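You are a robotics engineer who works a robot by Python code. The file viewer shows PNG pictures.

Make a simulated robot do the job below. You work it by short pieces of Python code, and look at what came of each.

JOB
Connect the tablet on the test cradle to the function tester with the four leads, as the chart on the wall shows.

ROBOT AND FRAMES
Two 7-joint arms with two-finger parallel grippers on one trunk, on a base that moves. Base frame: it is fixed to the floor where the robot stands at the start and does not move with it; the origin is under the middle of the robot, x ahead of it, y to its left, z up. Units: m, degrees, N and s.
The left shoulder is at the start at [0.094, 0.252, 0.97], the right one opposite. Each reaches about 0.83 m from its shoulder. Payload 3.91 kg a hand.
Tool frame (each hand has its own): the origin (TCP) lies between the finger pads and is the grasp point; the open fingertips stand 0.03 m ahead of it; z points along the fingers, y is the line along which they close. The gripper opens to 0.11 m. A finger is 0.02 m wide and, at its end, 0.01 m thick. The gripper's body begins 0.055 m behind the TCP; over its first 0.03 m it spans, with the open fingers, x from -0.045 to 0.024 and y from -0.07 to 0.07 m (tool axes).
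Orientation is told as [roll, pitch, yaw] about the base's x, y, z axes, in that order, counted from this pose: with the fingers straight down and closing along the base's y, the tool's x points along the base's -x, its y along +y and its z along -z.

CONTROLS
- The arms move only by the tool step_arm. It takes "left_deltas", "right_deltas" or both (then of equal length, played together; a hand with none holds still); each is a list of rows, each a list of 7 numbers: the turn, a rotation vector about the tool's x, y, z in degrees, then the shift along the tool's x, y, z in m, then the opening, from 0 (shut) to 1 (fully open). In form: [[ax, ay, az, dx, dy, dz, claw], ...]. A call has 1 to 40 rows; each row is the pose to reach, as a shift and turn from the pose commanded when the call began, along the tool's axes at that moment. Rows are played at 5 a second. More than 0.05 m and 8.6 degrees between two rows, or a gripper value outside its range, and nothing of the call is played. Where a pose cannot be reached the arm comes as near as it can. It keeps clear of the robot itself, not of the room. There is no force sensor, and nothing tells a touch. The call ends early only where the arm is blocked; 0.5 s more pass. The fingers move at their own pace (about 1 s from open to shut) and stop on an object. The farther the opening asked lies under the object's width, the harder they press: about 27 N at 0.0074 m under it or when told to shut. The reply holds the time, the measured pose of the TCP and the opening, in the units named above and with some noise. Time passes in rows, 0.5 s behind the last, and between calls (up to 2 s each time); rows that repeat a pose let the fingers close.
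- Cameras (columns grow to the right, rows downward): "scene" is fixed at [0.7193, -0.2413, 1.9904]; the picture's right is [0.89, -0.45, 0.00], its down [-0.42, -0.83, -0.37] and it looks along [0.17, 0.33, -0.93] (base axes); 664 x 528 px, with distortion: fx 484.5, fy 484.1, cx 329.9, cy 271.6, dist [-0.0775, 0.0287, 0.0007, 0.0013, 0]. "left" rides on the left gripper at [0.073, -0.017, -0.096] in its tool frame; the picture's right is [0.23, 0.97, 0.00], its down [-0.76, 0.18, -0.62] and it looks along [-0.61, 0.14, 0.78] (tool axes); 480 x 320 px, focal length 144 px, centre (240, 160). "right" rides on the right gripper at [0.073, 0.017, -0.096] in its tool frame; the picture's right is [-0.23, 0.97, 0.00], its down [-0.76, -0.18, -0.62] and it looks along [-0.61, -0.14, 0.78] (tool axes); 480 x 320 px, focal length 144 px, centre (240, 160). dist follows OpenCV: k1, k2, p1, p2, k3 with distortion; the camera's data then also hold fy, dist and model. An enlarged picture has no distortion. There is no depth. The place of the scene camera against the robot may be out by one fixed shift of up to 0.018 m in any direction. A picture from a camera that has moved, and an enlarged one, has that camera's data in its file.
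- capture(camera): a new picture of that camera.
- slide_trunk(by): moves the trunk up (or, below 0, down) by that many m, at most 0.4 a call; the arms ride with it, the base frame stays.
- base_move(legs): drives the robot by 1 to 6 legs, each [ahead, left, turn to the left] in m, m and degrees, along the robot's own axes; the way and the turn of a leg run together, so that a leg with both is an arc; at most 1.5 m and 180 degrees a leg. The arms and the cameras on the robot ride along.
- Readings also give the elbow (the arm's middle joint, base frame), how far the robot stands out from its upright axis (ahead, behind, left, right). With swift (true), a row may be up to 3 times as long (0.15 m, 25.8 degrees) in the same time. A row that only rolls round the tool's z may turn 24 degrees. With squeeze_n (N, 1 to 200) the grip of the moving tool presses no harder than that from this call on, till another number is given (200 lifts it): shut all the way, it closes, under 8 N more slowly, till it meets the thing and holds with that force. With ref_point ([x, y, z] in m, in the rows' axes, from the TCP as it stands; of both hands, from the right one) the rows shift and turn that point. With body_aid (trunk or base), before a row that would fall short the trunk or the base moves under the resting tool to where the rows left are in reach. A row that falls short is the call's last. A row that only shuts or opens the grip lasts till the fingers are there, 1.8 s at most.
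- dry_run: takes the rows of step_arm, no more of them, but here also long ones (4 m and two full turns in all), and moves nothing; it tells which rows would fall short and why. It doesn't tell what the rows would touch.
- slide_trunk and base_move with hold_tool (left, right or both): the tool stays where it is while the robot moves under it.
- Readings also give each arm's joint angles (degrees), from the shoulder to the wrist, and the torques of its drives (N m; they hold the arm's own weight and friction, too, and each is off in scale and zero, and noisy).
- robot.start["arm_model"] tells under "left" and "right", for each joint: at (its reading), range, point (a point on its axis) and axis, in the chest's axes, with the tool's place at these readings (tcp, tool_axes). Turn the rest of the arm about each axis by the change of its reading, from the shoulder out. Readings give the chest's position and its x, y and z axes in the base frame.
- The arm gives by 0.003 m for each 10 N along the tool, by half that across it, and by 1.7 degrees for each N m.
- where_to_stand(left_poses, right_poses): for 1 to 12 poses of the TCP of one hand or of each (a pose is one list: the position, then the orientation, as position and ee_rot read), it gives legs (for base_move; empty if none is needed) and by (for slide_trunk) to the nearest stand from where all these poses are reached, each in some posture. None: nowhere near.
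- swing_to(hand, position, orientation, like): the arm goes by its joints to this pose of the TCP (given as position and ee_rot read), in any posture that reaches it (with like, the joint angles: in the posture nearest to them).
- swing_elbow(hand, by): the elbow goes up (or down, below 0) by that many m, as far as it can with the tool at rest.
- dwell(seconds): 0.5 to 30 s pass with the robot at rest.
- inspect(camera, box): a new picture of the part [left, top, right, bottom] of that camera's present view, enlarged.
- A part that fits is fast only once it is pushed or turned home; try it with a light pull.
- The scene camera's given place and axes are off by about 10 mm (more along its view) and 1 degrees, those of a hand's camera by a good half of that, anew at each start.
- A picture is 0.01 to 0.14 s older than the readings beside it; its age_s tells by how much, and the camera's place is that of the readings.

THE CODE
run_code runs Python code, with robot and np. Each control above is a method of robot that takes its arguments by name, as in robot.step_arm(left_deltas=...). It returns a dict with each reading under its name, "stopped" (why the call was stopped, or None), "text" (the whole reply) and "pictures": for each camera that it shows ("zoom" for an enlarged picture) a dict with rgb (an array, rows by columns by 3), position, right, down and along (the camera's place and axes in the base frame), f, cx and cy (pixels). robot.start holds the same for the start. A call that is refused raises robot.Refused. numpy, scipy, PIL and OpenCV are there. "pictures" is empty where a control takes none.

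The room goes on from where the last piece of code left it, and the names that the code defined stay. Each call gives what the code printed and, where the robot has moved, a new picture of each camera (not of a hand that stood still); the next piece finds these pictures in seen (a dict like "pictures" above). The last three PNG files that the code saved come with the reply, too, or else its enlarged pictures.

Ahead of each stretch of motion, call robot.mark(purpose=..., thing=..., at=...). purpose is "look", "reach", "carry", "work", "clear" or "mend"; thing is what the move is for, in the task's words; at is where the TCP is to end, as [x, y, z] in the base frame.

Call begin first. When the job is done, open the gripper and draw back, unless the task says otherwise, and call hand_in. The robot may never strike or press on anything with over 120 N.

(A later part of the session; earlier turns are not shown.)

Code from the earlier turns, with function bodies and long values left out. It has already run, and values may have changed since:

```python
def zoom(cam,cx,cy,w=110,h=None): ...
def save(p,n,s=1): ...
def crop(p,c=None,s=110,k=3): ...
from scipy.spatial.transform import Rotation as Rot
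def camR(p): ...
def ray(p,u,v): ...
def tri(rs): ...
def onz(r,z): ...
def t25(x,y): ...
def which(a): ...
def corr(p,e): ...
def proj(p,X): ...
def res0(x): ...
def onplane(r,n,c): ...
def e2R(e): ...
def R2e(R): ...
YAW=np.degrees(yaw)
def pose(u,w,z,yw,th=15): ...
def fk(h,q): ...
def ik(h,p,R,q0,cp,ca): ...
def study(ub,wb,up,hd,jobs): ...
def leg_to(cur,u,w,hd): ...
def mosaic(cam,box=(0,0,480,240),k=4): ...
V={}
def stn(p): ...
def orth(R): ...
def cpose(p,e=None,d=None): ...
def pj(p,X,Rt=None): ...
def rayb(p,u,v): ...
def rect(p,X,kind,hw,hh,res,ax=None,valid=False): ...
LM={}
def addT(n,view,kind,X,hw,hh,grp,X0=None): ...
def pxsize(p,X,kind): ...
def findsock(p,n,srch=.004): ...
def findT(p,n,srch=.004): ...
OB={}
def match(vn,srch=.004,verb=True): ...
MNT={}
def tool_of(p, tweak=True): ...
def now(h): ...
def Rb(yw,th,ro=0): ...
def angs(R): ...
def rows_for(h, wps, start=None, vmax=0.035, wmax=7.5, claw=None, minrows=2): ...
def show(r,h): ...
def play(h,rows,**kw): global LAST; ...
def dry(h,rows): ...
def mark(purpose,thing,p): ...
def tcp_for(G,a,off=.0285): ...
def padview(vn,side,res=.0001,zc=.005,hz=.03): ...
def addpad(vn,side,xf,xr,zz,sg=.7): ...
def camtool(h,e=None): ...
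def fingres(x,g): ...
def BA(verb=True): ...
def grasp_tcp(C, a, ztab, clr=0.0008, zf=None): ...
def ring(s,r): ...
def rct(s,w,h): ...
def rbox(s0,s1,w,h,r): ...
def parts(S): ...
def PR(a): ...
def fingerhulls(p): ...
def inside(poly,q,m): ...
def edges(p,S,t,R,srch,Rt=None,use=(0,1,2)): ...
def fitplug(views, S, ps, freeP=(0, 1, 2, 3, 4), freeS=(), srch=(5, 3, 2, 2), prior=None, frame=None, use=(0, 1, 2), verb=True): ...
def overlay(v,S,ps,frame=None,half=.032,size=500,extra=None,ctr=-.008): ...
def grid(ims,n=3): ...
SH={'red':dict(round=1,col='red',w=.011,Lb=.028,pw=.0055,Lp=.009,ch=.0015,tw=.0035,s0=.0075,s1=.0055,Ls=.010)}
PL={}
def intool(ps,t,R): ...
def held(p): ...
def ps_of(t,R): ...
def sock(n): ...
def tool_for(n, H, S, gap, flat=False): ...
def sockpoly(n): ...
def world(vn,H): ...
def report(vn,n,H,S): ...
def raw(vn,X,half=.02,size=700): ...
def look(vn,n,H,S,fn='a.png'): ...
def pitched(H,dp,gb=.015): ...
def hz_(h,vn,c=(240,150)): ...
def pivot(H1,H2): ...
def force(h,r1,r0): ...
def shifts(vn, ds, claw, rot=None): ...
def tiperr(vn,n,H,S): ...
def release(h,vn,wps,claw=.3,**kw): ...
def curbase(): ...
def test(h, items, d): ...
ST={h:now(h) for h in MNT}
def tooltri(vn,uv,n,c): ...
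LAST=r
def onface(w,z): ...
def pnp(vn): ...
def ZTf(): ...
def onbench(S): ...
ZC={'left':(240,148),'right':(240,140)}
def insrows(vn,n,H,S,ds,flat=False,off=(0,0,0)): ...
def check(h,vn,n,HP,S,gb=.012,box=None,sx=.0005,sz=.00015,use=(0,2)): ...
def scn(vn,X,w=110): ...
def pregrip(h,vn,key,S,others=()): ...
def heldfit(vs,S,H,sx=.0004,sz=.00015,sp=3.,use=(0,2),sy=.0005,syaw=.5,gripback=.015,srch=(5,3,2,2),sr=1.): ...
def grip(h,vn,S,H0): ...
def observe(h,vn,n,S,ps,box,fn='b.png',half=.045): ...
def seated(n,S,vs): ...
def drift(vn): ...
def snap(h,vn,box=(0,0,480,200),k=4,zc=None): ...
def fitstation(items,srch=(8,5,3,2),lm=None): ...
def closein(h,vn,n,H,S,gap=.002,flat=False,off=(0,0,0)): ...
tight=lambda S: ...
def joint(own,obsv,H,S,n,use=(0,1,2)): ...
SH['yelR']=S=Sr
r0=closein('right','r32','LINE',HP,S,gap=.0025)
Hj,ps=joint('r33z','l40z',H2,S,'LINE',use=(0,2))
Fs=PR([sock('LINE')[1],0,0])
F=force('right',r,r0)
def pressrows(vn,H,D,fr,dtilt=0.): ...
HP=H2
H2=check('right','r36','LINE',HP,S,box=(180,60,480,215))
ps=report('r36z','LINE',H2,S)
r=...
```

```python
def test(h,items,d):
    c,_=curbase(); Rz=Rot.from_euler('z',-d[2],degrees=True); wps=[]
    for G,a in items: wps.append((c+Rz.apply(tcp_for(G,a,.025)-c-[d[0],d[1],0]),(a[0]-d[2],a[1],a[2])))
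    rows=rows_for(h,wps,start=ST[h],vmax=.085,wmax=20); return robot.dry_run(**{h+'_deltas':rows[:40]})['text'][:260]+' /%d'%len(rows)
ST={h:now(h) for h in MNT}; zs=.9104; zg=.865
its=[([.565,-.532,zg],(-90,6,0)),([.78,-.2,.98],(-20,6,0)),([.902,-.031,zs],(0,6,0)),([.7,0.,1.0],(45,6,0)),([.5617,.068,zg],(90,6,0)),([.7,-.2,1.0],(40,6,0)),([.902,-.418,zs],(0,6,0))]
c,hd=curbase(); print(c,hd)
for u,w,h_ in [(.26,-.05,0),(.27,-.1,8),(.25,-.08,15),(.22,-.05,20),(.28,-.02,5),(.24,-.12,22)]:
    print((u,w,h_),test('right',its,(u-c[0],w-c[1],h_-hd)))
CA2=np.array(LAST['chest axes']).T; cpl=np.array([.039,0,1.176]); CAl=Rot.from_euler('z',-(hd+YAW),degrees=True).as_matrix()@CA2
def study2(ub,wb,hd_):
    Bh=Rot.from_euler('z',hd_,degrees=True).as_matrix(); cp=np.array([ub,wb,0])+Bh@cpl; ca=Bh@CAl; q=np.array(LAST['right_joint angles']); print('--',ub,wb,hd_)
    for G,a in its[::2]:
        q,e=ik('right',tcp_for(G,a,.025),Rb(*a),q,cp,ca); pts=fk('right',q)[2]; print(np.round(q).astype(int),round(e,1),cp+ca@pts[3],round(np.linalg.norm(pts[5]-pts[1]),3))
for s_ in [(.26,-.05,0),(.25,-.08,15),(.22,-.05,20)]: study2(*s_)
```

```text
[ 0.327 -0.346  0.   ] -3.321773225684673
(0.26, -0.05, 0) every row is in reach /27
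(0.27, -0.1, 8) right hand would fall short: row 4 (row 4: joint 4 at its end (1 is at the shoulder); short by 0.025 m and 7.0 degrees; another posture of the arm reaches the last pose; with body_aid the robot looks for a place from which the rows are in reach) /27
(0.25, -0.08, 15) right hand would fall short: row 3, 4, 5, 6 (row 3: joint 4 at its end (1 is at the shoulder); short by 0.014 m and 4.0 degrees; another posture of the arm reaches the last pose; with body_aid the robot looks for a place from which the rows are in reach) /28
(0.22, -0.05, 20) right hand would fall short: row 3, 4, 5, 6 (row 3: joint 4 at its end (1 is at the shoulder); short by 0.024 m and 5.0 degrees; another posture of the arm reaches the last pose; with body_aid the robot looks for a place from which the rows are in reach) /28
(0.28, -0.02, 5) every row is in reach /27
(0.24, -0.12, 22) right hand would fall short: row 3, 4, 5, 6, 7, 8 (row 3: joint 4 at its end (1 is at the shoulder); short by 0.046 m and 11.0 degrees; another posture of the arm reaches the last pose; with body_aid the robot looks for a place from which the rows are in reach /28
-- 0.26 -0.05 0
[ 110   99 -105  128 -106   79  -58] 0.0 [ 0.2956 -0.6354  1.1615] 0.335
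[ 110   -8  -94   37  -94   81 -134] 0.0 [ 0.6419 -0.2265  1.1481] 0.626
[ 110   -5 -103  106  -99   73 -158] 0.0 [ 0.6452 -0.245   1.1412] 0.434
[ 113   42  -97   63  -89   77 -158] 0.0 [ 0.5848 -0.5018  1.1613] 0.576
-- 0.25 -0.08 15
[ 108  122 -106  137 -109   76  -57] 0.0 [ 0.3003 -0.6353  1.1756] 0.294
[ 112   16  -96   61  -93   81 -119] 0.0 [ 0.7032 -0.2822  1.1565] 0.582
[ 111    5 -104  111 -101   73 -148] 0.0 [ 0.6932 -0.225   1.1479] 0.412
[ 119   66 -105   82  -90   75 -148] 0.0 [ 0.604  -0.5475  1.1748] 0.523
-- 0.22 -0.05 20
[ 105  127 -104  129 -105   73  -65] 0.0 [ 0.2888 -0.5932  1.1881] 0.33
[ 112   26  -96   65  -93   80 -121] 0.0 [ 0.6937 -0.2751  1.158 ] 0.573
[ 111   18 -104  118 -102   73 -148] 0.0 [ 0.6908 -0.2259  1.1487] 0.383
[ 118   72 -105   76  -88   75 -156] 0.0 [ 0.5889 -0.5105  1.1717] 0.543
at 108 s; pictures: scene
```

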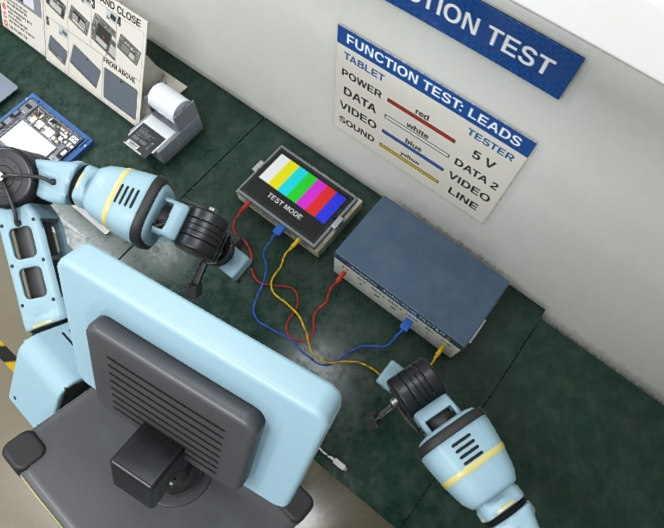

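```python
print(test('right',its,(.28-c[0],-.025-c[1],4-hd))); study2(.28,-.025,4)
leg=leg_to(LAST['robot x, y, heading'],.28,-.025,4); print(leg)
S=SH['whC']; scn('s13',PL['whR'][:3])
PL['whR'],_=fitplug(['s13'],S,PL['whR'],use=(0,2),srch=(5,3,2),prior=tight(S))
a=(PL['whR'][3],6,0); C=PL['whR'][:3]-PR(PL['whR'][3:])[:,0]*.016; g=grasp_tcp(C,a,ZTf(),.0006); print(g,a)
mark('reach','white lead, narrow plug for the tablet',g)
r=robot.base_move(legs=[leg],hold_tool='right'); LAST=r; print(r['text']); print(curbase(),now('left')[0],now('right')[0])
```

```text
every row is in reach /27
-- 0.28 -0.025 4
[ 111  111 -106  129 -107   77  -65] 0.0 [ 0.2823 -0.5987  1.1647] 0.329
[ 112    9  -96   62  -93   80 -122] 0.0 [ 0.6884 -0.2711  1.157 ] 0.58
[ 112    1 -105  116 -101   72 -149] 0.0 [ 0.6852 -0.2274  1.1531] 0.39
[ 119   54 -107   74  -86   73 -156] 0.0 [ 0.5899 -0.5092  1.1797] 0.547
[-0.04516745677939127, 0.32149078851103113, 7.321773225684673]
pose [  0.5653  -0.5471   0.8642 -89.7242  -0.       0.    ] sd [0.07 0.13 0.07 0.21 0.13] {} {'s13': (112, 0.09)}
[ 0.5652 -0.5282  0.8912] (np.float64(-89.72424228642744), 6, 0)
time: 115.6
left_position: [0.4955, 0.4794, 1.0812]
left_ee_rot: [0.1, -7.9, 31.1]
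left_finger_gap: 0.0289
left_joint angles: [-20.7, 125.9, 58.1, 131.4, 106.3, -77.0, 72.7]
left_joint torques: [11.78, 4.7, 6.33, -3.39, -0.1, -0.05, -0.02]
left_elbow: [0.2218, 0.6442, 1.3162]
right_position: [0.8982, -0.2, 1.0295]
right_ee_rot: [-0.2, -5.8, 23.6]
right_finger_gap: 0.031
right_joint angles: [135.1, 86.2, -104.7, 98.1, -89.3, 91.3, -164.4]
right_joint torques: [9.43, -6.13, 8.25, -0.06, -0.11, 0.0, -0.04]
right_elbow: [0.6288, -0.3776, 1.1807]
trunk travel left (down, up): [-0.43, 0.084]
robot x, y, heading: [0.2618, 0.0958, 27.5]
stands out: [0.468, 0.28, 0.581, 0.639]
chest position: [0.2972, 0.1081, 1.1776]
chest axes: [[0.8144, 0.4231, -0.3972], [-0.4611, 0.8874, -0.0002], [0.3524, 0.1833, 0.9177]]
(array([ 0.2782, -0.0176,  0.    ]), np.float64(3.7782267743153284)) [0.6471 0.2396 1.0804] [ 0.7418 -0.5443  1.0289]
at 116 s; pictures: scene, left, 993_zoom.png
```

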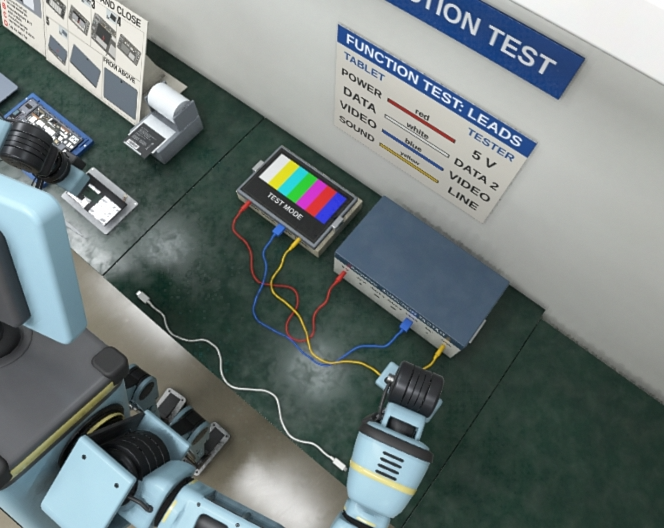

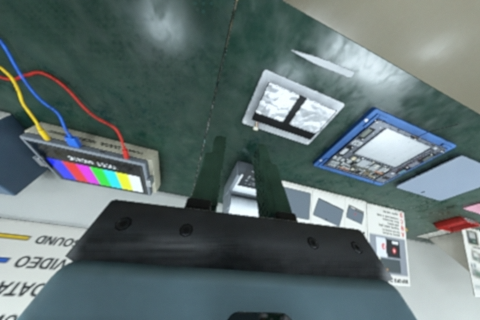

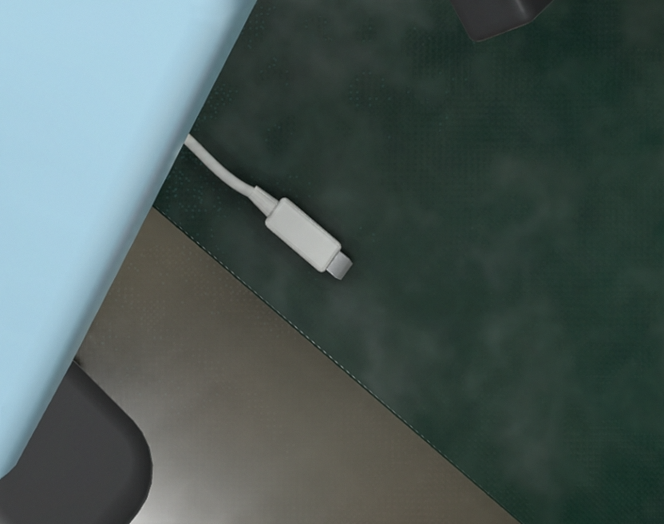

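```python
rows=rows_for('right',[(g-Rb(*a)[:,2]*.03,a)],claw=(.28,0,.8)); dry('right',rows)
r=play('right',rows)
snap('right','r38',box=(120,0,480,215),zc=(240,127)); save(V['r38'],'b.png',1)
fitstation([('r38z',S,PL['whR'])])
PL['whR'],S=fitplug(['s13','whR','r38z','r16'],S,PL['whR'],freeS=('w','h','r','Lb','s0','s1','Ls'),use=(0,2),srch=(4,3,2),prior=tight(S))
save(grid([overlay(v,S,PL['whR'],size=600,half=.03,ctr=-.013) for v in ('r38z','r16','s13','R2')],2),'a.png')
```

```text
14 rows: every row is in reach
t 118.7 stopped None gap 0.031 q [128.5, 113.3, -112.8, 130.5, -106.1, 89.4, -67.8] tau [1.38, -4.22, 7.3, 1.39, -0.11, 0.23, -0.12] chest [0.2976, 0.108, 1.1778]
 cam-derived [ 0.5652 -0.5259  0.9215] [-89.7291   6.2249   0.1286]  reading [ 0.5674 -0.5245  0.9231]
r38 0 landmarks []
station [ 1.27 -1.36  0.41  0.34  0.34  0.02] tool [ 0.5667 -0.5255  0.9203] [-89.7159   6.2098   0.1472]
pose [  0.5653  -0.5472   0.8643 -89.7207  -0.1438   0.    ] sd [0.03 0.14 0.06 0.07 0.12] {'w': np.float64(12.52), 'h': np.float64(8.37), 'r': np.float64(1.97), 'Lb': np.float64(27.78), 's0': np.float64(7.22), 's1': np.float64(5.3), 'Ls': np.float64(10.08)} {'s13': (113, 0.08), 'whR': (112, 0.13), 'r38z': (206, 0.12), 'r16': (92, 1.15)}
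at 119 s; pictures: scene, right, b.png, a.png
```

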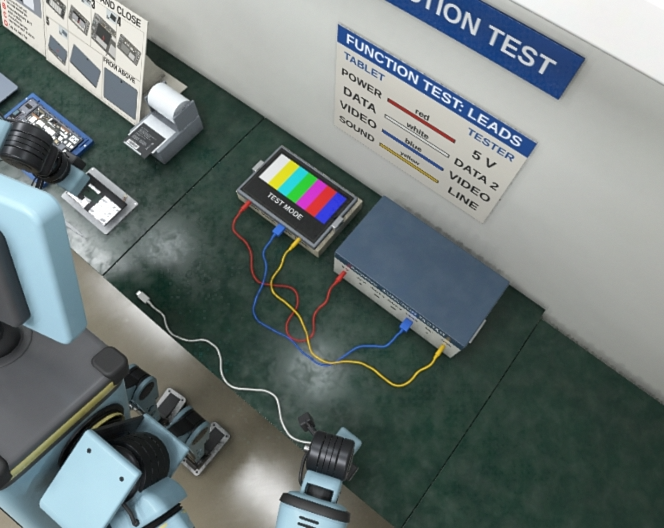

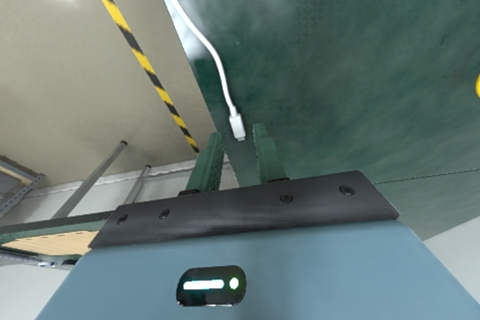

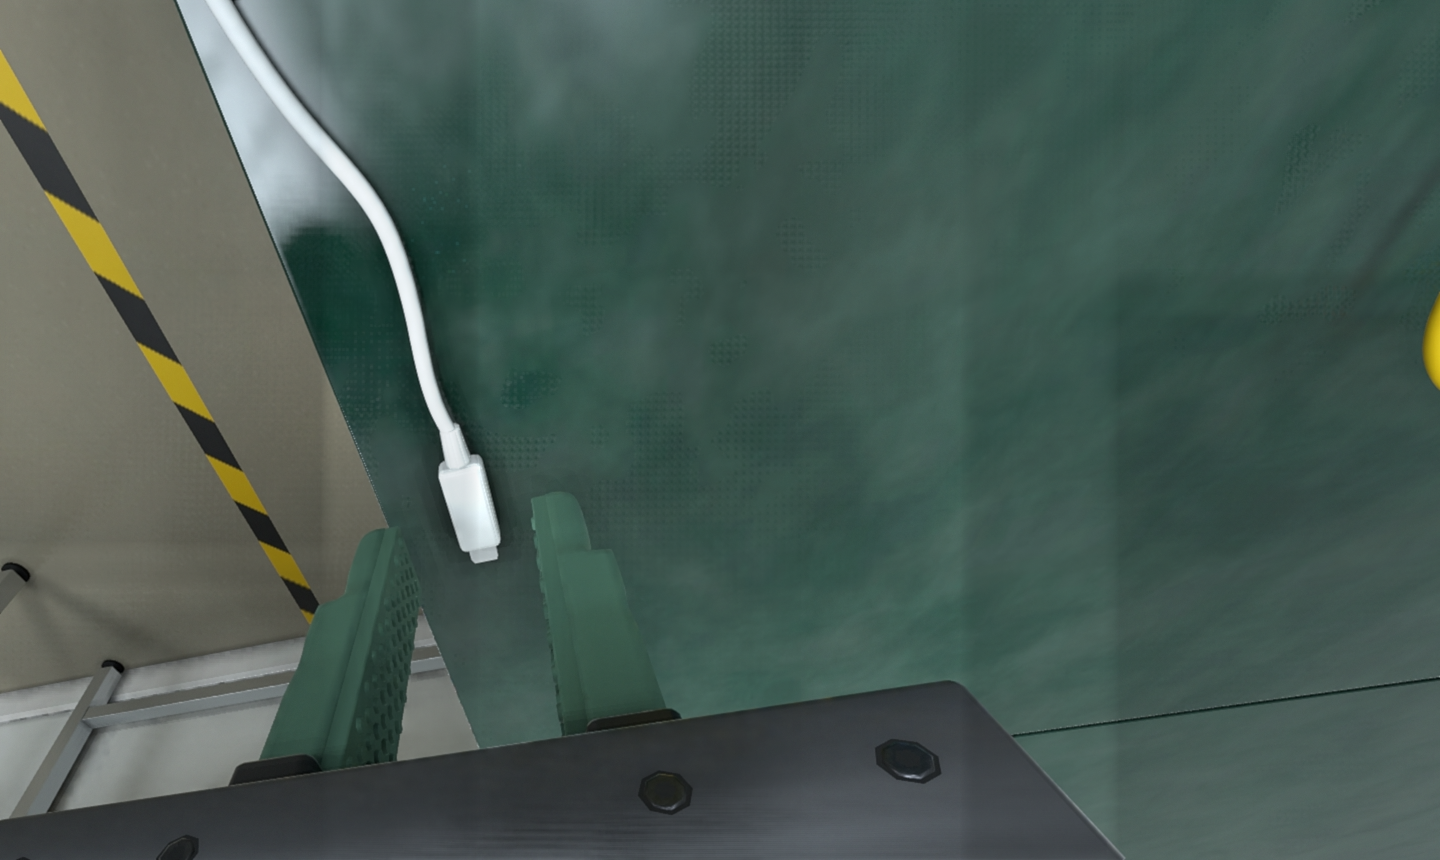

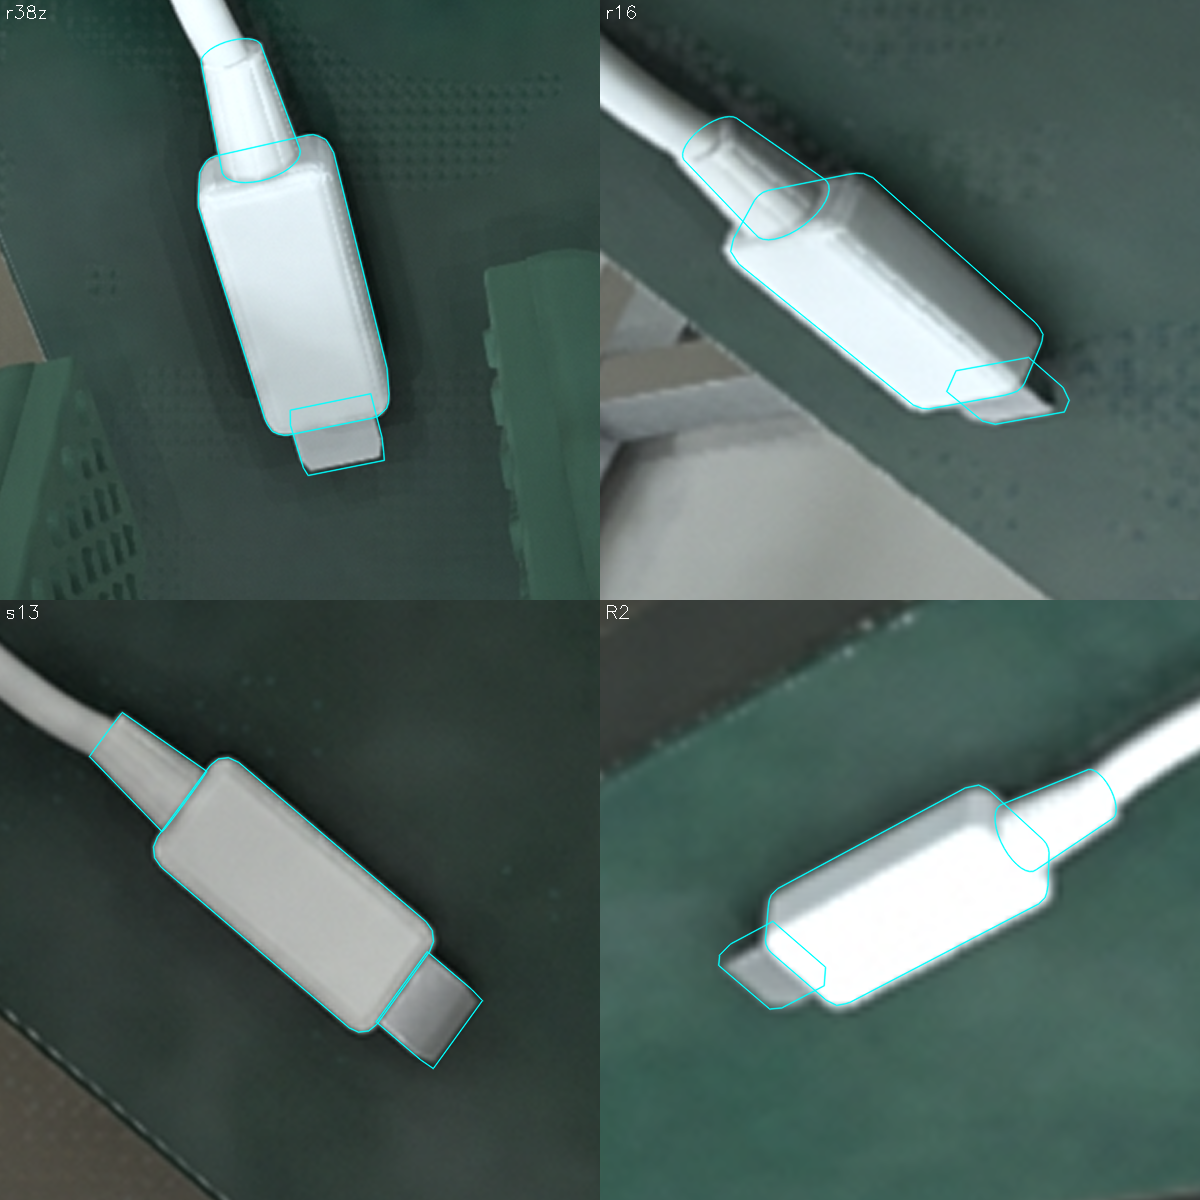

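```python
S.update(Lp=.0067,tw=.0075,h=.0082)
PL['whR'],S=fitplug(['s13','whR'],S,PL['whR'],use=(0,2),srch=(3,2),prior=tight(S))
fitstation([('r38z',S,PL['whR'])])
PL['whR'],S=fitplug(['s13','whR','r38z'],S,PL['whR'],freeS=('w','h','r','Lb','s0','s1','Ls'),use=(0,2),srch=(3,2),prior=tight(S)); SH['whC']=S
fitstation([('r38z',S,PL['whR'])])
a=(PL['whR'][3],6,0); C=PL['whR'][:3]-PR(PL['whR'][3:])[:,0]*.016; g=grasp_tcp(C,a,ZTf(),.0004); print(g,a)
r=play('right',rows_for('right',[(g,a)],start=tool_of(V['r38']),vmax=.012))
H0=pregrip('right','r39z','whR',S)
Hf=heldfit(['r39z'],S,H0,sx=.01,sz=.01,sy=.01,sp=.3,syaw=2)
save(overlay('r39z',S,H0,held,size=700,half=.028,ctr=-.014),'a.png')
```

```text
pose [  0.5652  -0.5472   0.8646 -89.7397  -0.0007   0.    ] sd [0.05 0.09 0.07 0.15 0.13] {} {'s13': (113, 0.13), 'whR': (112, 0.11)}
station [ 1.27 -1.16  0.27  0.27  0.25  0.13] tool [ 0.5667 -0.5255  0.9205] [-89.7239   6.2135   0.1472]
pose [  0.5652  -0.5472   0.8646 -89.7033  -0.0081   0.    ] sd [0.03 0.14 0.06 0.07 0.13] {'w': np.float64(12.52), 'h': np.float64(8.34), 'r': np.float64(1.96), 'Lb': np.float64(27.75), 's0': np.float64(7.25), 's1': np.float64(5.29), 'Ls': np.float64(10.09)} {'s13': (113, 0.12), 'whR': (112, 0.12), 'r38z': (206, 0.09)}
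station [ 1.27 -1.12  0.15  0.27  0.29  0.1 ] tool [ 0.5667 -0.5255  0.9207] [-89.721    6.2134   0.1473]
[ 0.5651 -0.5285  0.891 ] (np.float64(-89.70326568276269), 6, 0)
t 120.0 stopped None gap 0.031 q [127.3, 113.2, -117.3, 128.9, -108.8, 84.5, -68.2] tau [1.48, -3.78, 6.7, 0.86, -0.21, 0.02, -0.08] chest [0.2974, 0.1089, 1.1761]
 cam-derived [ 0.5623 -0.5276  0.8911] [-89.5336   5.8067  -0.2523]  reading [ 0.563  -0.527   0.8908]
station [ 0.93  0.06  0.26 -0.05  0.05  0.19] tool [ 0.5631 -0.5281  0.891 ] [-89.5395   5.8117  -0.2438]
in tool [-0.0164  0.0021  0.0282] H0 [ 0.0232  0.0021 -0.023  -0.1659  9.1795  0.2703]
pose [ 0.0231  0.0021 -0.023  -0.0886  9.166   0.2937] sd [0.19 0.04 0.18 0.07 0.27 0.57] {} {'r39z': (228, 0.09)}
at 120 s; pictures: scene, right, a.png
```

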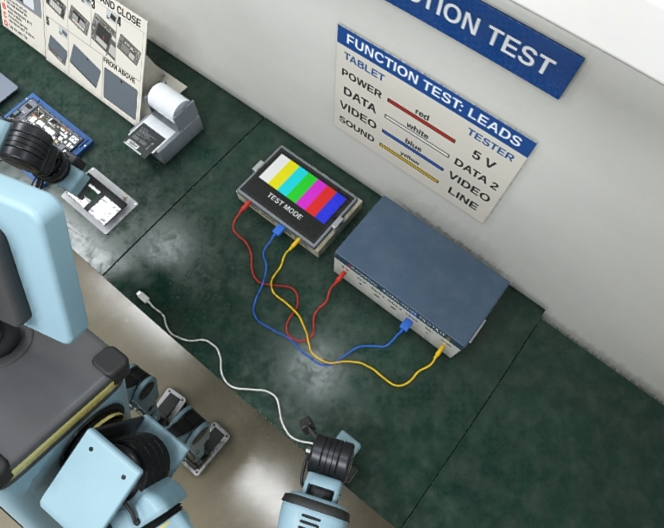

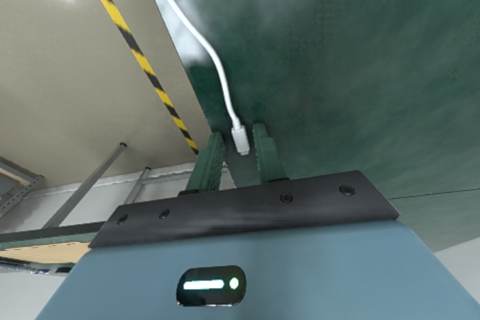

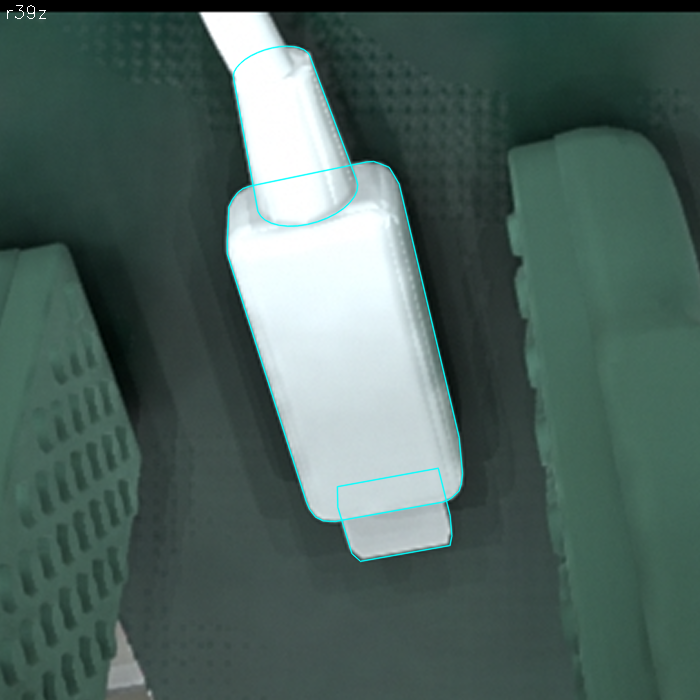

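```python
print(now('right'))
print(S, H0)
HP=grip('right','r40z',S,H0)
print(HP)
```

```text
(array([ 0.5623, -0.5276,  0.8911]), array([[-0.0085,  1.    , -0.0036],
       [ 0.9948,  0.0081, -0.1012],
       [-0.1012, -0.0044, -0.9949]]))
{'round': 0, 'col': 'wh', 'w': np.float64(0.012518399681146947), 'h': np.float64(0.008336318184637133), 'r': np.float64(0.0019594626777497035), 'Lb': np.float64(0.027751198083275756), 'pw': 0.0083, 'ph': 0.0025, 'Lp': 0.0067, 'ch': 0.0015, 'tw': 0.0075, 'th': 0.0014, 's0': np.float64(0.0072482378547596114), 's1': np.float64(0.005285910903077928), 'Ls': np.float64(0.010093789834366599)} [ 0.0232  0.0021 -0.023  -0.1659  9.1795  0.2703]
t 120.8 stopped None gap 0.0116 q [127.3, 113.3, -117.3, 128.9, -108.9, 84.5, -68.2] tau [1.95, -4.72, 6.77, 1.4, -0.19, 0.07, -0.04] chest [0.2974, 0.1089, 1.1761]
 cam-derived [ 0.5621 -0.5278  0.8912] [-89.5426   5.8288  -0.2619]  reading [ 0.5627 -0.5272  0.8908]
pose [ 0.0231 -0.0001 -0.023  -0.2854  9.3532  0.3057] sd [0.13 0.1  0.17 0.19 0.48 0.88] {} {'r40z': (76, 0.24)}
[ 0.0231 -0.0001 -0.023  -0.2854  9.3532  0.3057]
at 121 s; pictures: scene, right, 1023_zoom.png
```

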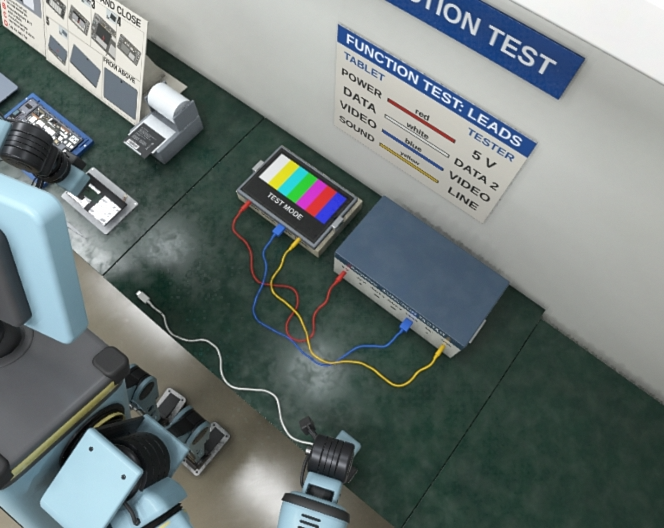

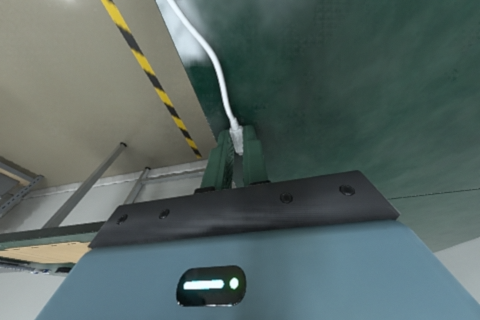

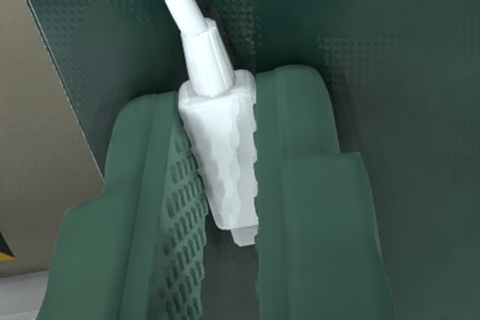

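```python
t,R=tool_of(V['r40z'])
t,R=now('right')
g=tool_for('DATA',HP,S,.007,True)
print(g, sock('DATA'))
gp,ga=g[0],g[1]
print(type(ga),np.shape(ga))
```

```text
(array([ 0.8723, -0.0314,  0.9367]), array([ 0.5634,  5.6454, -0.2594])) (array([ 0.905 , -0.0313,  0.9103]), np.float64(0.28187854557354036))
<class 'numpy.ndarray'> (3,)
at 121 s; pictures: none, as the robot has not moved
```

```python
a0=angs(R)
wps=[(t+np.array([.008,.008,.05]),(a0[0]+3,6,0)),
     (np.array([0.69,-0.42,1.0]),(-58,6,0)),
     (np.array([0.775,-0.18,1.0]),(-18,6,0)),
     (gp+np.array([-.045,-0.004,.025]),tuple(ga)),
     (gp,tuple(ga))]
rows=rows_for('right',wps,claw=(0,0,0.01))
print(len(rows), rows[0], rows[-1])
print(dry('right',rows))
```

```text
22 [-0.1615893856945273, -0.06790089014641698, -0.5903565391466145, -0.0003968134126669798, 0.0010312449914269368, -0.01687998634809954, 0.0] [-9.009269507694514, -0.2660147163010733, -89.6534448291194, 0.48661956328198364, 0.31394234655913944, -0.09689918612068557, 0.0]
22 rows: every row is in reach
None
at 121 s; pictures: scene
```

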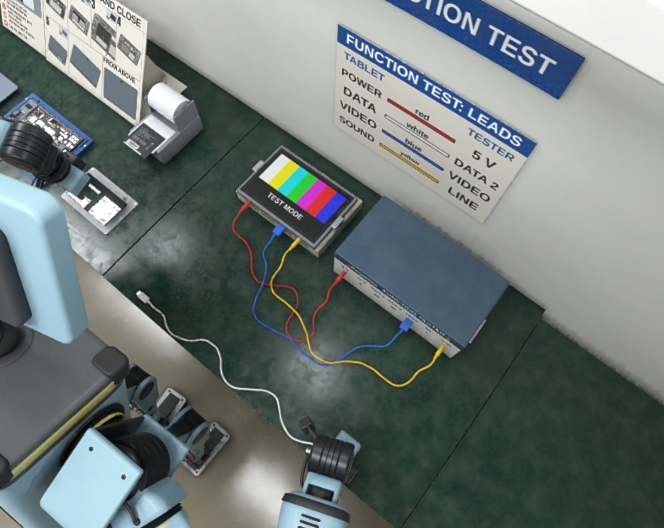

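```python
mark('carry','white lead, narrow plug to DATA',gp)
r=play('right',rows)
snap('right','r41')
BA(1)
HP=heldfit(['r41z'],S,HP,sp=10,sx=.0003,sz=.0003,gripback=.012,srch=(9,5,3,2,2))
look('r41z','DATA',HP,S)
```

```text
t 125.7 stopped None gap 0.0116 q [115.8, 10.7, -102.3, 68.8, -89.0, 77.2, -118.2] tau [21.89, -0.39, 7.18, -0.8, -0.22, -0.04, -0.12] chest [0.2986, 0.1084, 1.1783]
 cam-derived [ 0.8773 -0.0335  0.9358] [ 0.2277  5.9576 -0.2701]  reading [ 0.8776 -0.032   0.9377]
r41 3 landmarks ['12V', 'D1']
cost 367.2 dof 1227 stations rms [0.62 0.52 0.46 0.41 0.57 0.7 ] fing 0.6
scene [-13.23  -6.25  15.66 -18.53  14.97   4.5 ] +- [0.82 0.9  1.1  0.69 0.7  0.44]
left [ 0.24 -8.31  0.86 -1.04 -1.86  5.24] +- [0.1  0.79 0.79 0.51 0.42 0.38]
right [  2.23   2.49  -0.62 -10.05  -3.51  -4.32] +- [0.12 0.78 0.82 0.54 0.4  0.37]
{'uA': (0.90505, 0.19), 'yA': (0.00496, 0.54), 'zA': (0.91034, 1.11), 'uB': (0.90945, 0.19), 'uC': (0.90679, 0.19), 'yC': (0.00511, 0.5), 'zC': (0.91048, 1.11), 'zS': (0.92055, 1.11), 'dl': (0.00121, 0.15), 'zf': (0.02941, 1.29), 'hwf': (0.00979, 0.08)}
{'r28': (17, 0.05, 0.1), 'r32': (5, 0.06, 0.1), 'r37': (13, 0.05, 0.1), 'r41': (3, 0.14, 0.2)}
Traceback (most recent call last):
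  File "code90", line 5, in <module>
    HP=heldfit(['r41z'],S,HP,sp=10,sx=.0003,sz=.0003,gripback=.012,srch=(9,5,3,2,2))
  File "code53", line 5, in heldfit
    return fitplug(vs,S,H,frame=held,prior=pr,use=use,srch=srch,freeP=(0,1,2,3,4) if S['round'] else range(6))[0]
           ~~~~~~~^^^^^^^^^^^^^^^^^^^^^^^^^^^^^^^^^^^^^^^^^^^^^^^^^^^^^^^^^^^^^^^^^^^^^^^^^^^^^^^^^^^^^^^^^^^^
  File "code22", line 56, in fitplug
    ED={v:edges(V[v],S,ps[:3],PR(ps[3:]),sr,frame(V[v]),use) for v in views}; ED={v:[np.array(a) for a in zip(*e)] for v,e in ED.items() if len(e)>3}
                ~^^^
KeyError: 'r41z'
at 126 s; pictures: scene, right, 1043_zoom.png, 1044_zoom.png, 1045_zoom.png
```

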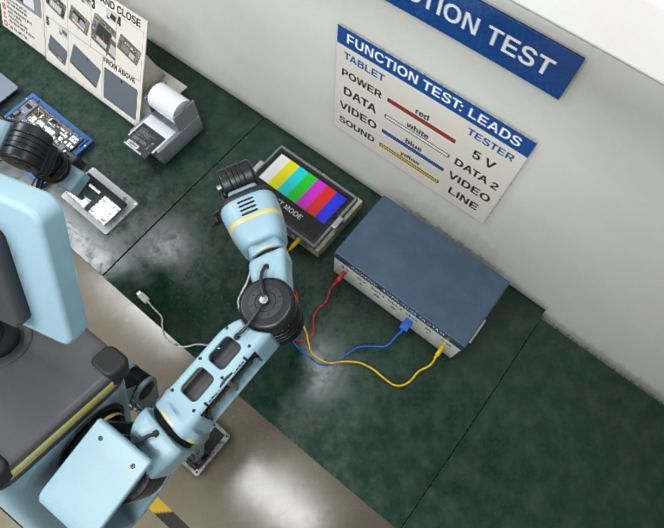

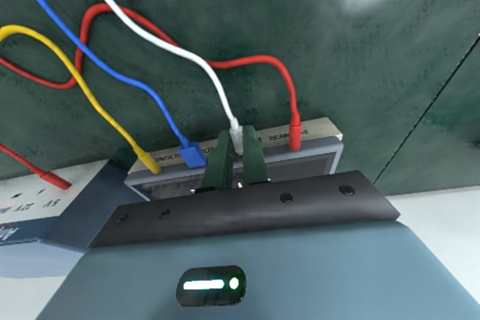

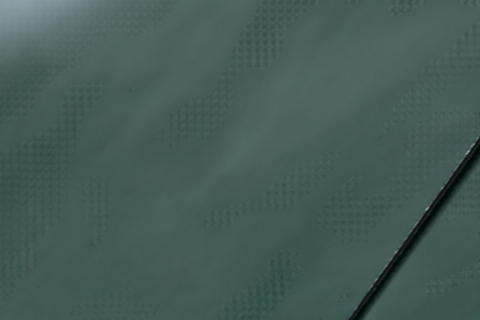

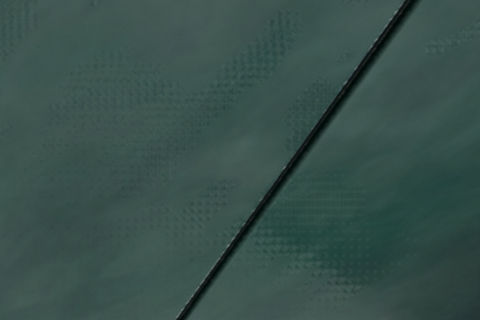

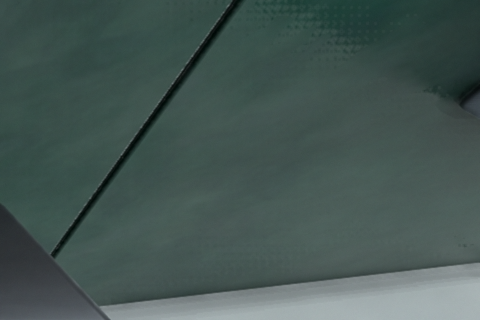

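```python
snap('right','r41',zc=ZC['right'])
HP=heldfit(['r41z'],S,HP,sp=10,sx=.0003,sz=.0003,gripback=.012,srch=(9,5,3,2,2))
look('r41z','DATA',HP,S)
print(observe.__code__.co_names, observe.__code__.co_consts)
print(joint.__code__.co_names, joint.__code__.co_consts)
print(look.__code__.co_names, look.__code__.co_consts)
```

```text
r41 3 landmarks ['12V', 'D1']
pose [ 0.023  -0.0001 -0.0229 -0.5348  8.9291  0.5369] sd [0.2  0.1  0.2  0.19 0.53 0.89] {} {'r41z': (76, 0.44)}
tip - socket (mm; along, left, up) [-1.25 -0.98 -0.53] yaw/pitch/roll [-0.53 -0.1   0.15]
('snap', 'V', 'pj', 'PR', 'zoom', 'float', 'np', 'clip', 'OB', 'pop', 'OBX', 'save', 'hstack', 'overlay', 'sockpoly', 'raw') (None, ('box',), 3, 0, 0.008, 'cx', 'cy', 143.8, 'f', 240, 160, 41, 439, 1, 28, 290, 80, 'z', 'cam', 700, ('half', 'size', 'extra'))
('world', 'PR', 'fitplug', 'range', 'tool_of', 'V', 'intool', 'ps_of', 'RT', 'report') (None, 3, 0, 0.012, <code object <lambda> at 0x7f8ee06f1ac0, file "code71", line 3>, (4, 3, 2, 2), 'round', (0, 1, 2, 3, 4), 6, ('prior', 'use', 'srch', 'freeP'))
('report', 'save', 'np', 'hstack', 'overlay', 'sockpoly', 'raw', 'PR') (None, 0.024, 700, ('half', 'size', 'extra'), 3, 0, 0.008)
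at 126 s; pictures: a.png
```

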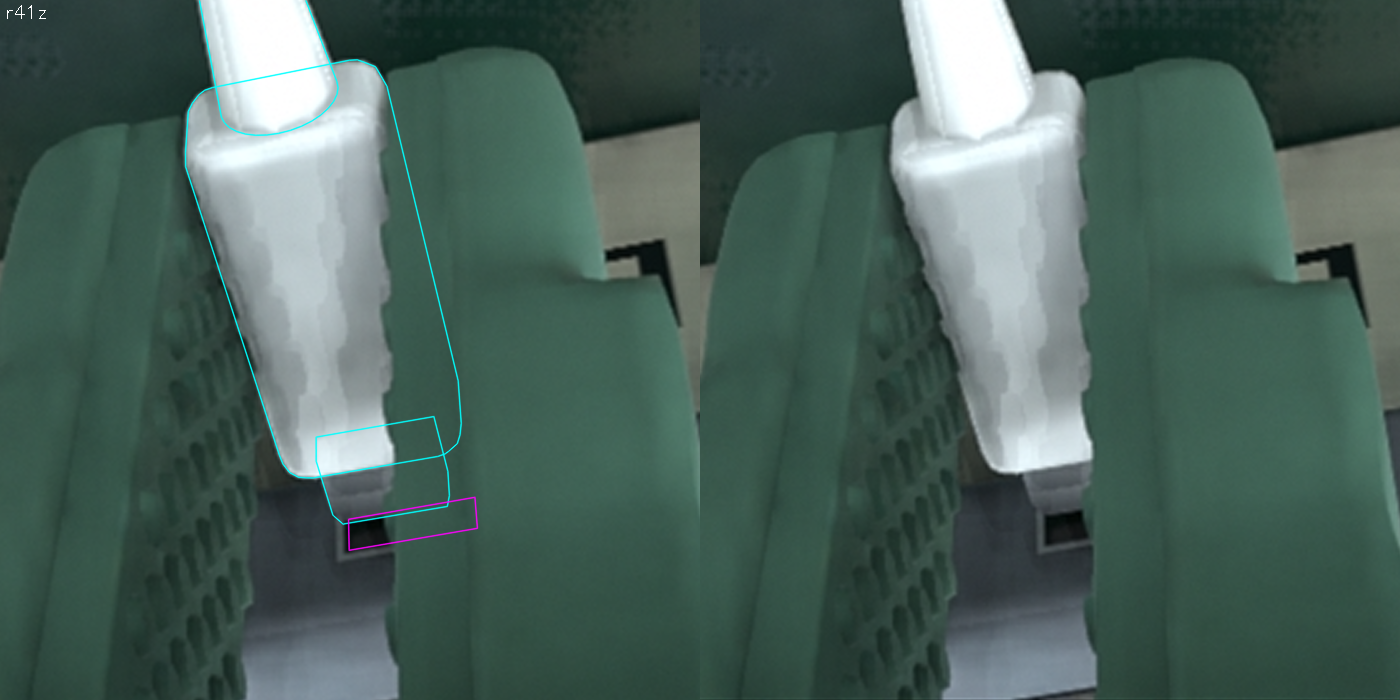

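```python
psw=world(V['r41z'],HP) if False else None
import dis
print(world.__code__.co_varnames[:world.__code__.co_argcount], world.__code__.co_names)
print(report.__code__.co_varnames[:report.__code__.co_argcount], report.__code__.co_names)
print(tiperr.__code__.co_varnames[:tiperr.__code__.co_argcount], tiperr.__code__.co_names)
```

```text
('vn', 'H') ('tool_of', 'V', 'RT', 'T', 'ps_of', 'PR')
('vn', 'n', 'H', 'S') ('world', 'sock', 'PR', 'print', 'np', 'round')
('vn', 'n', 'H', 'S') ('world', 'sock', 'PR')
at 126 s; pictures: none, as the robot has not moved
```

```python
ps=world('r41z',HP)
observe('left','l42','DATA',S,ps,(0,90,240,200),half=.035)
```

```text
l42 9 landmarks []
at 126 s; pictures: b.png
```

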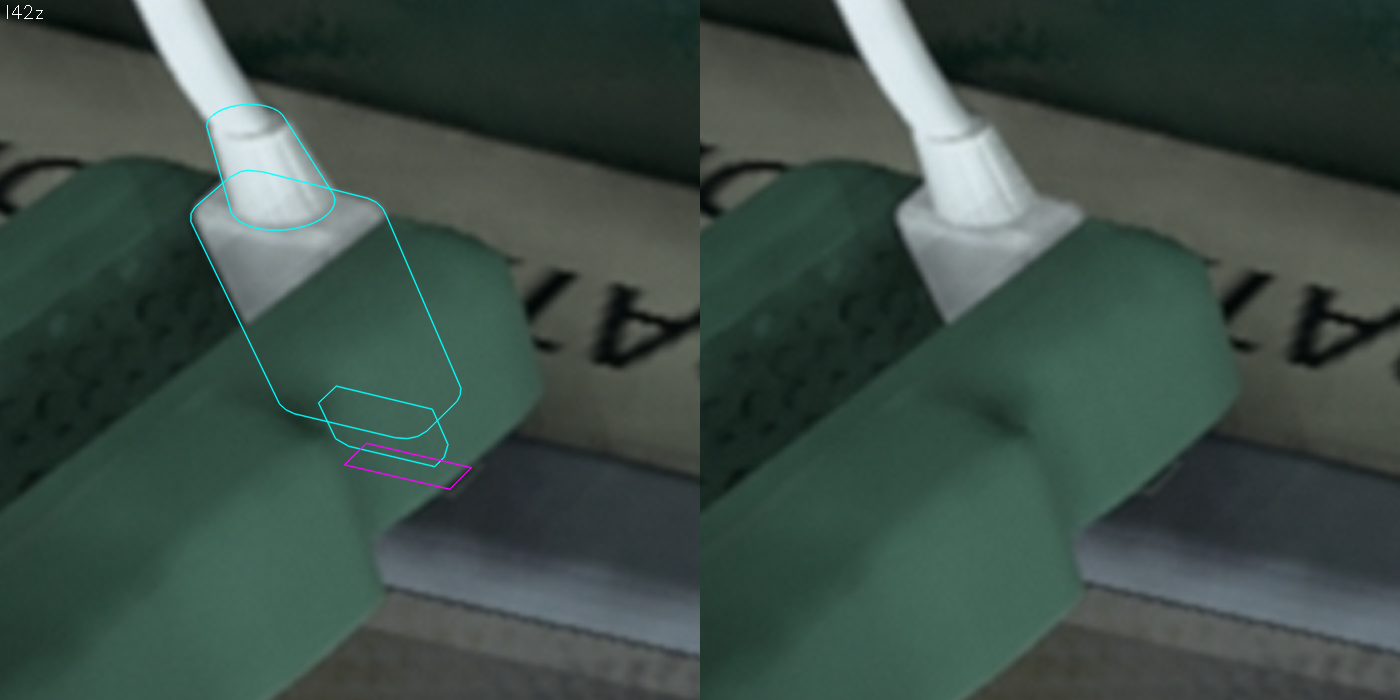

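```python
out=joint('r41z','l42z',HP,S,'DATA',use=(0,2))
print(out)
print(list(OB.keys())[-5:], OB.get('r41') and list(OB['r41'].keys()))
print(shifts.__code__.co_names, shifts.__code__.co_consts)
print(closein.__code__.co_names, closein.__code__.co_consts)
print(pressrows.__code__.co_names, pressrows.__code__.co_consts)
save(raw(V['r41'],ps[:3],half=.12,size=1000),'a.png') if False else None
import inspect as _i
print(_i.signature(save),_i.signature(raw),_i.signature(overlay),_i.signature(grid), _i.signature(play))
```

```text
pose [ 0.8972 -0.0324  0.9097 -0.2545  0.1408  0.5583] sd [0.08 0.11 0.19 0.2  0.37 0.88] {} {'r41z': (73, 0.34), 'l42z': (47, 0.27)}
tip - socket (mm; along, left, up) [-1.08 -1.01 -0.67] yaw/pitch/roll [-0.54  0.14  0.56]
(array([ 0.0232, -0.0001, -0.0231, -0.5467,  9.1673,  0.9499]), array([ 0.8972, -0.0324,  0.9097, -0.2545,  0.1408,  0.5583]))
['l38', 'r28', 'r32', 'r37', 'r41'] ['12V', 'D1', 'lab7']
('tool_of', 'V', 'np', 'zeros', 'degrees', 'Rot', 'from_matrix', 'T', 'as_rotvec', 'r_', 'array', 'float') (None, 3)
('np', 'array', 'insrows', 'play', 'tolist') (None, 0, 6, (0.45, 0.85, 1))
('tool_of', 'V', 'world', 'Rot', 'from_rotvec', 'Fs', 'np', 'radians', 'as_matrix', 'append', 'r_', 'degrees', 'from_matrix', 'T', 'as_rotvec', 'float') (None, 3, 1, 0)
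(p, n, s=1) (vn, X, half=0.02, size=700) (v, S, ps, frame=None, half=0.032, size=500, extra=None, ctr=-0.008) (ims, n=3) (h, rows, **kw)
at 126 s; pictures: none, as the robot has not moved
```

```python
HP=out[0]
mark('carry','white lead, narrow plug to DATA',tool_for('DATA',HP,S,.001,True)[0])
r0=closein('right','r41z','DATA',HP,S,gap=.001,flat=True)
H2=check('right','r42','DATA',HP,S)
look('r42z','DATA',H2,S)
observe('left','l43','DATA',S,world('r42z',H2),(0,90,240,200),half=.035)
out=joint('r42z','l43z',H2,S,'DATA',use=(0,2))
```

```text
t 126.4 stopped None gap 0.0116 q [115.8, 10.3, -102.2, 68.1, -88.6, 77.8, -119.2] tau [21.79, -0.94, 7.12, -1.31, -0.13, 0.04, -0.01] chest [0.2986, 0.1084, 1.1783]
 cam-derived [ 0.8777 -0.0318  0.9365] [ 0.8443  5.5541 -0.6364]  reading [ 0.8783 -0.0317  0.9382]
r42 1 landmarks []
pose [ 0.0231 -0.0001 -0.023  -0.4901  9.1126  0.9297] sd [0.15 0.1  0.15 0.2  0.54 0.89] {} {'r42z': (75, 0.45)}
tip - socket (mm; along, left, up) [-1.54 -0.46 -0.39] yaw/pitch/roll [ 0.07 -0.33  0.21]
l43 9 landmarks []
pose [ 0.8965 -0.0318  0.9102  0.3505 -0.5211  0.3841] sd [0.08 0.1  0.17 0.18 0.34 0.88] {} {'r42z': (77, 0.38), 'l43z': (47, 0.18)}
tip - socket (mm; along, left, up) [-1.7  -0.39 -0.2 ] yaw/pitch/roll [ 0.07 -0.52  0.38]
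at 126 s; pictures: scene, a.png, b.png
```

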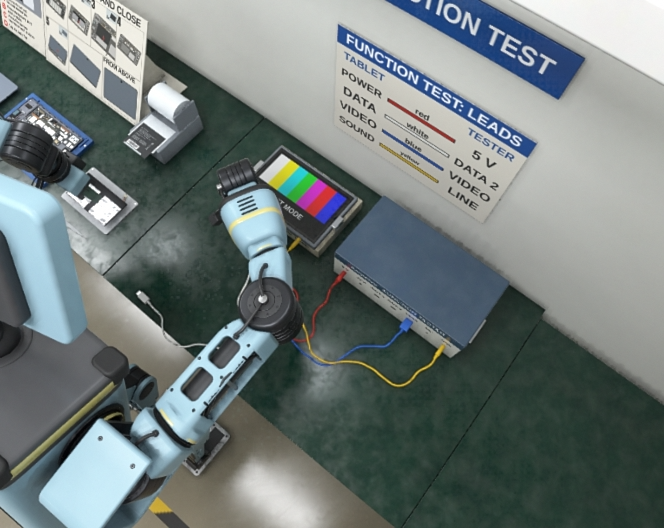

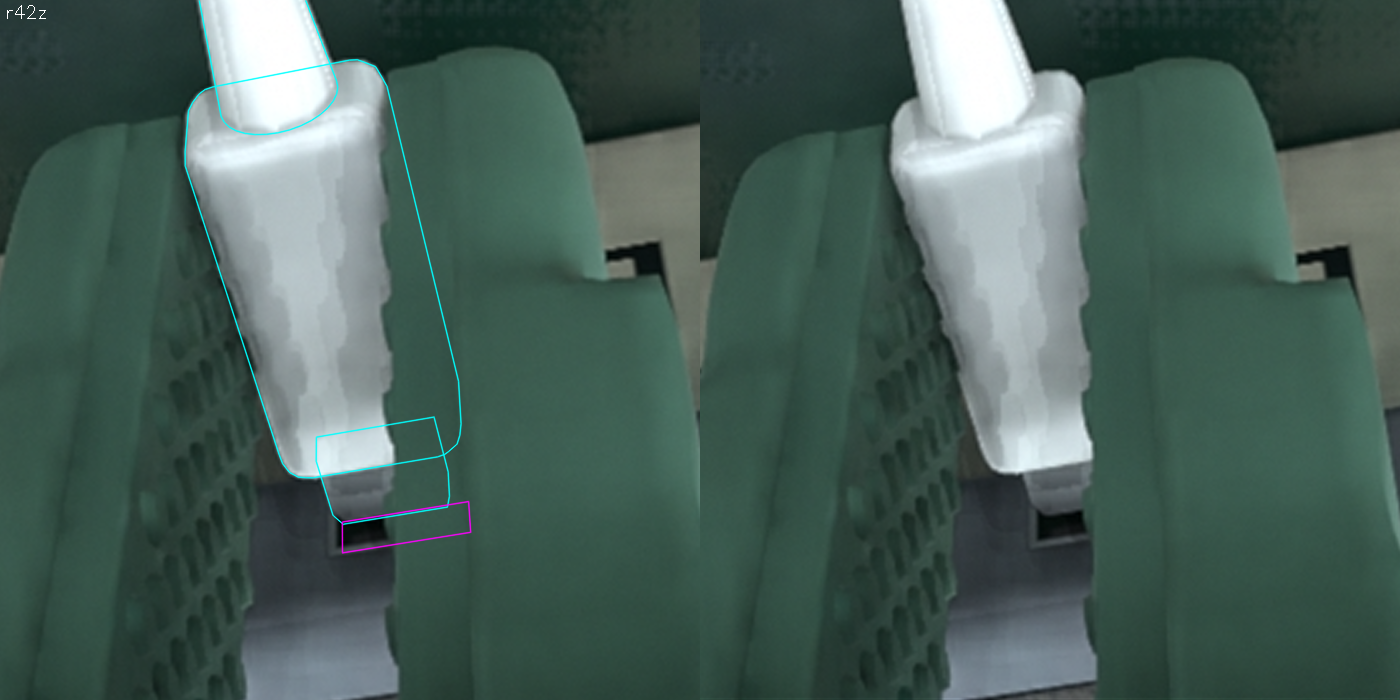

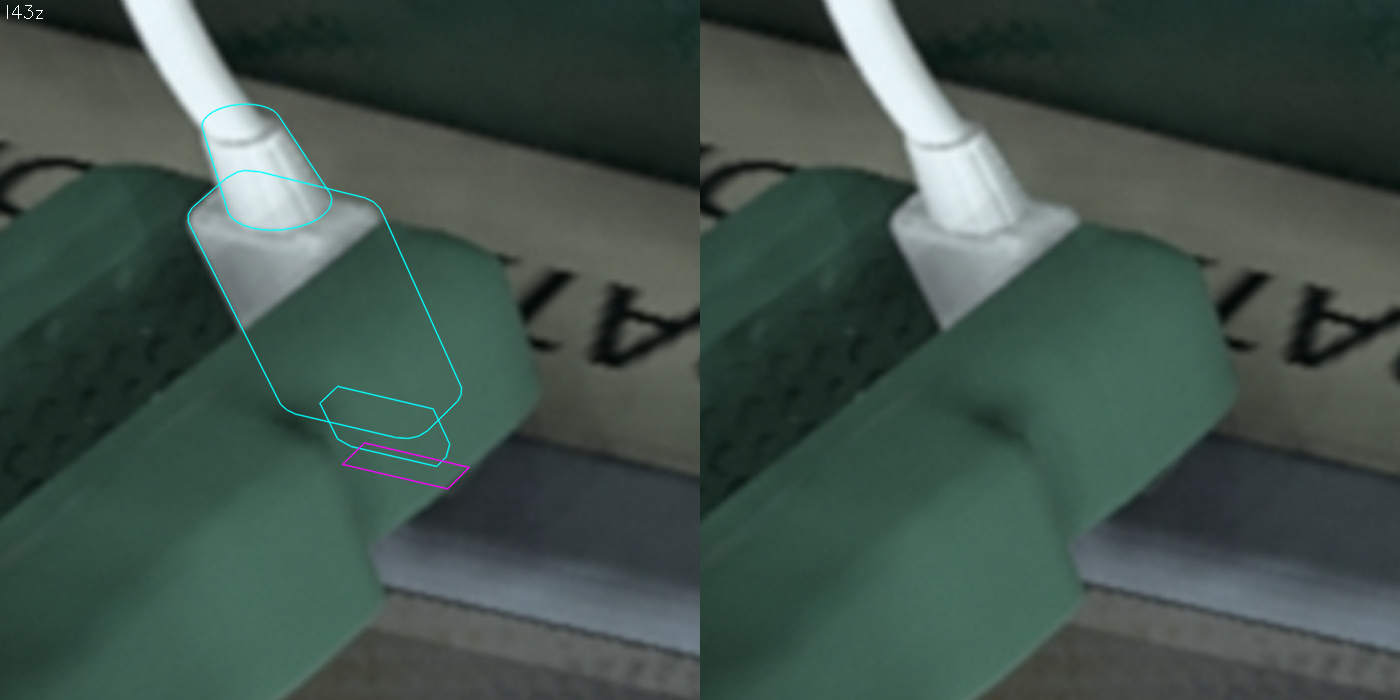

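```python
HP=out[0]
Fs=PR([sock('DATA')[1],0,0])
mark('work','white lead, narrow plug into DATA',tool_for('DATA',HP,S,-S['Lp'],True)[0])
rows=shifts('r42z',[Fs@np.array([d,.00015,.0001]) for d in (.0015,.003,.0045,.006)],0)
r1=play('right',rows)
force('right',r1,r0)
H2=check('right','r43','DATA',HP,S)
look('r43z','DATA',H2,S)
observe('left','l44','DATA',S,world('r43z',H2),(0,90,240,200),half=.035)
out=joint('r43z','l44z',H2,S,'DATA',use=(0,2))
```

```text
t 127.4 stopped None gap 0.0116 q [115.6, 9.8, -102.1, 66.6, -88.2, 78.1, -120.3] tau [23.02, 0.65, 8.02, -3.13, -1.35, -0.55, -0.11] chest [0.297, 0.1075, 1.1773]
 cam-derived [ 0.8807 -0.0325  0.9381] [ 0.7996  5.1983 -0.6891]  reading [ 0.8801 -0.0321  0.9381]
r43 1 landmarks []
pose [ 0.0228 -0.     -0.0228 -0.4528  8.9239  1.105 ] sd [0.15 0.09 0.15 0.19 0.55 0.9 ] {} {'r43z': (76, 0.4)}
tip - socket (mm; along, left, up) [ 1.11 -1.09  1.32] yaw/pitch/roll [ 0.06 -0.87  0.34]
l44 9 landmarks []
pose [ 0.8995 -0.0325  0.9118  0.8409  2.2859  0.5631] sd [0.15 0.11 0.25 0.19 0.45 0.96] {} {'r43z': (64, 0.2), 'l44z': (45, 0.65)}
tip - socket (mm; along, left, up) [ 1.23 -1.03  1.73] yaw/pitch/roll [0.56 2.29 0.56]
at 127 s; pictures: scene, a.png, b.png
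```

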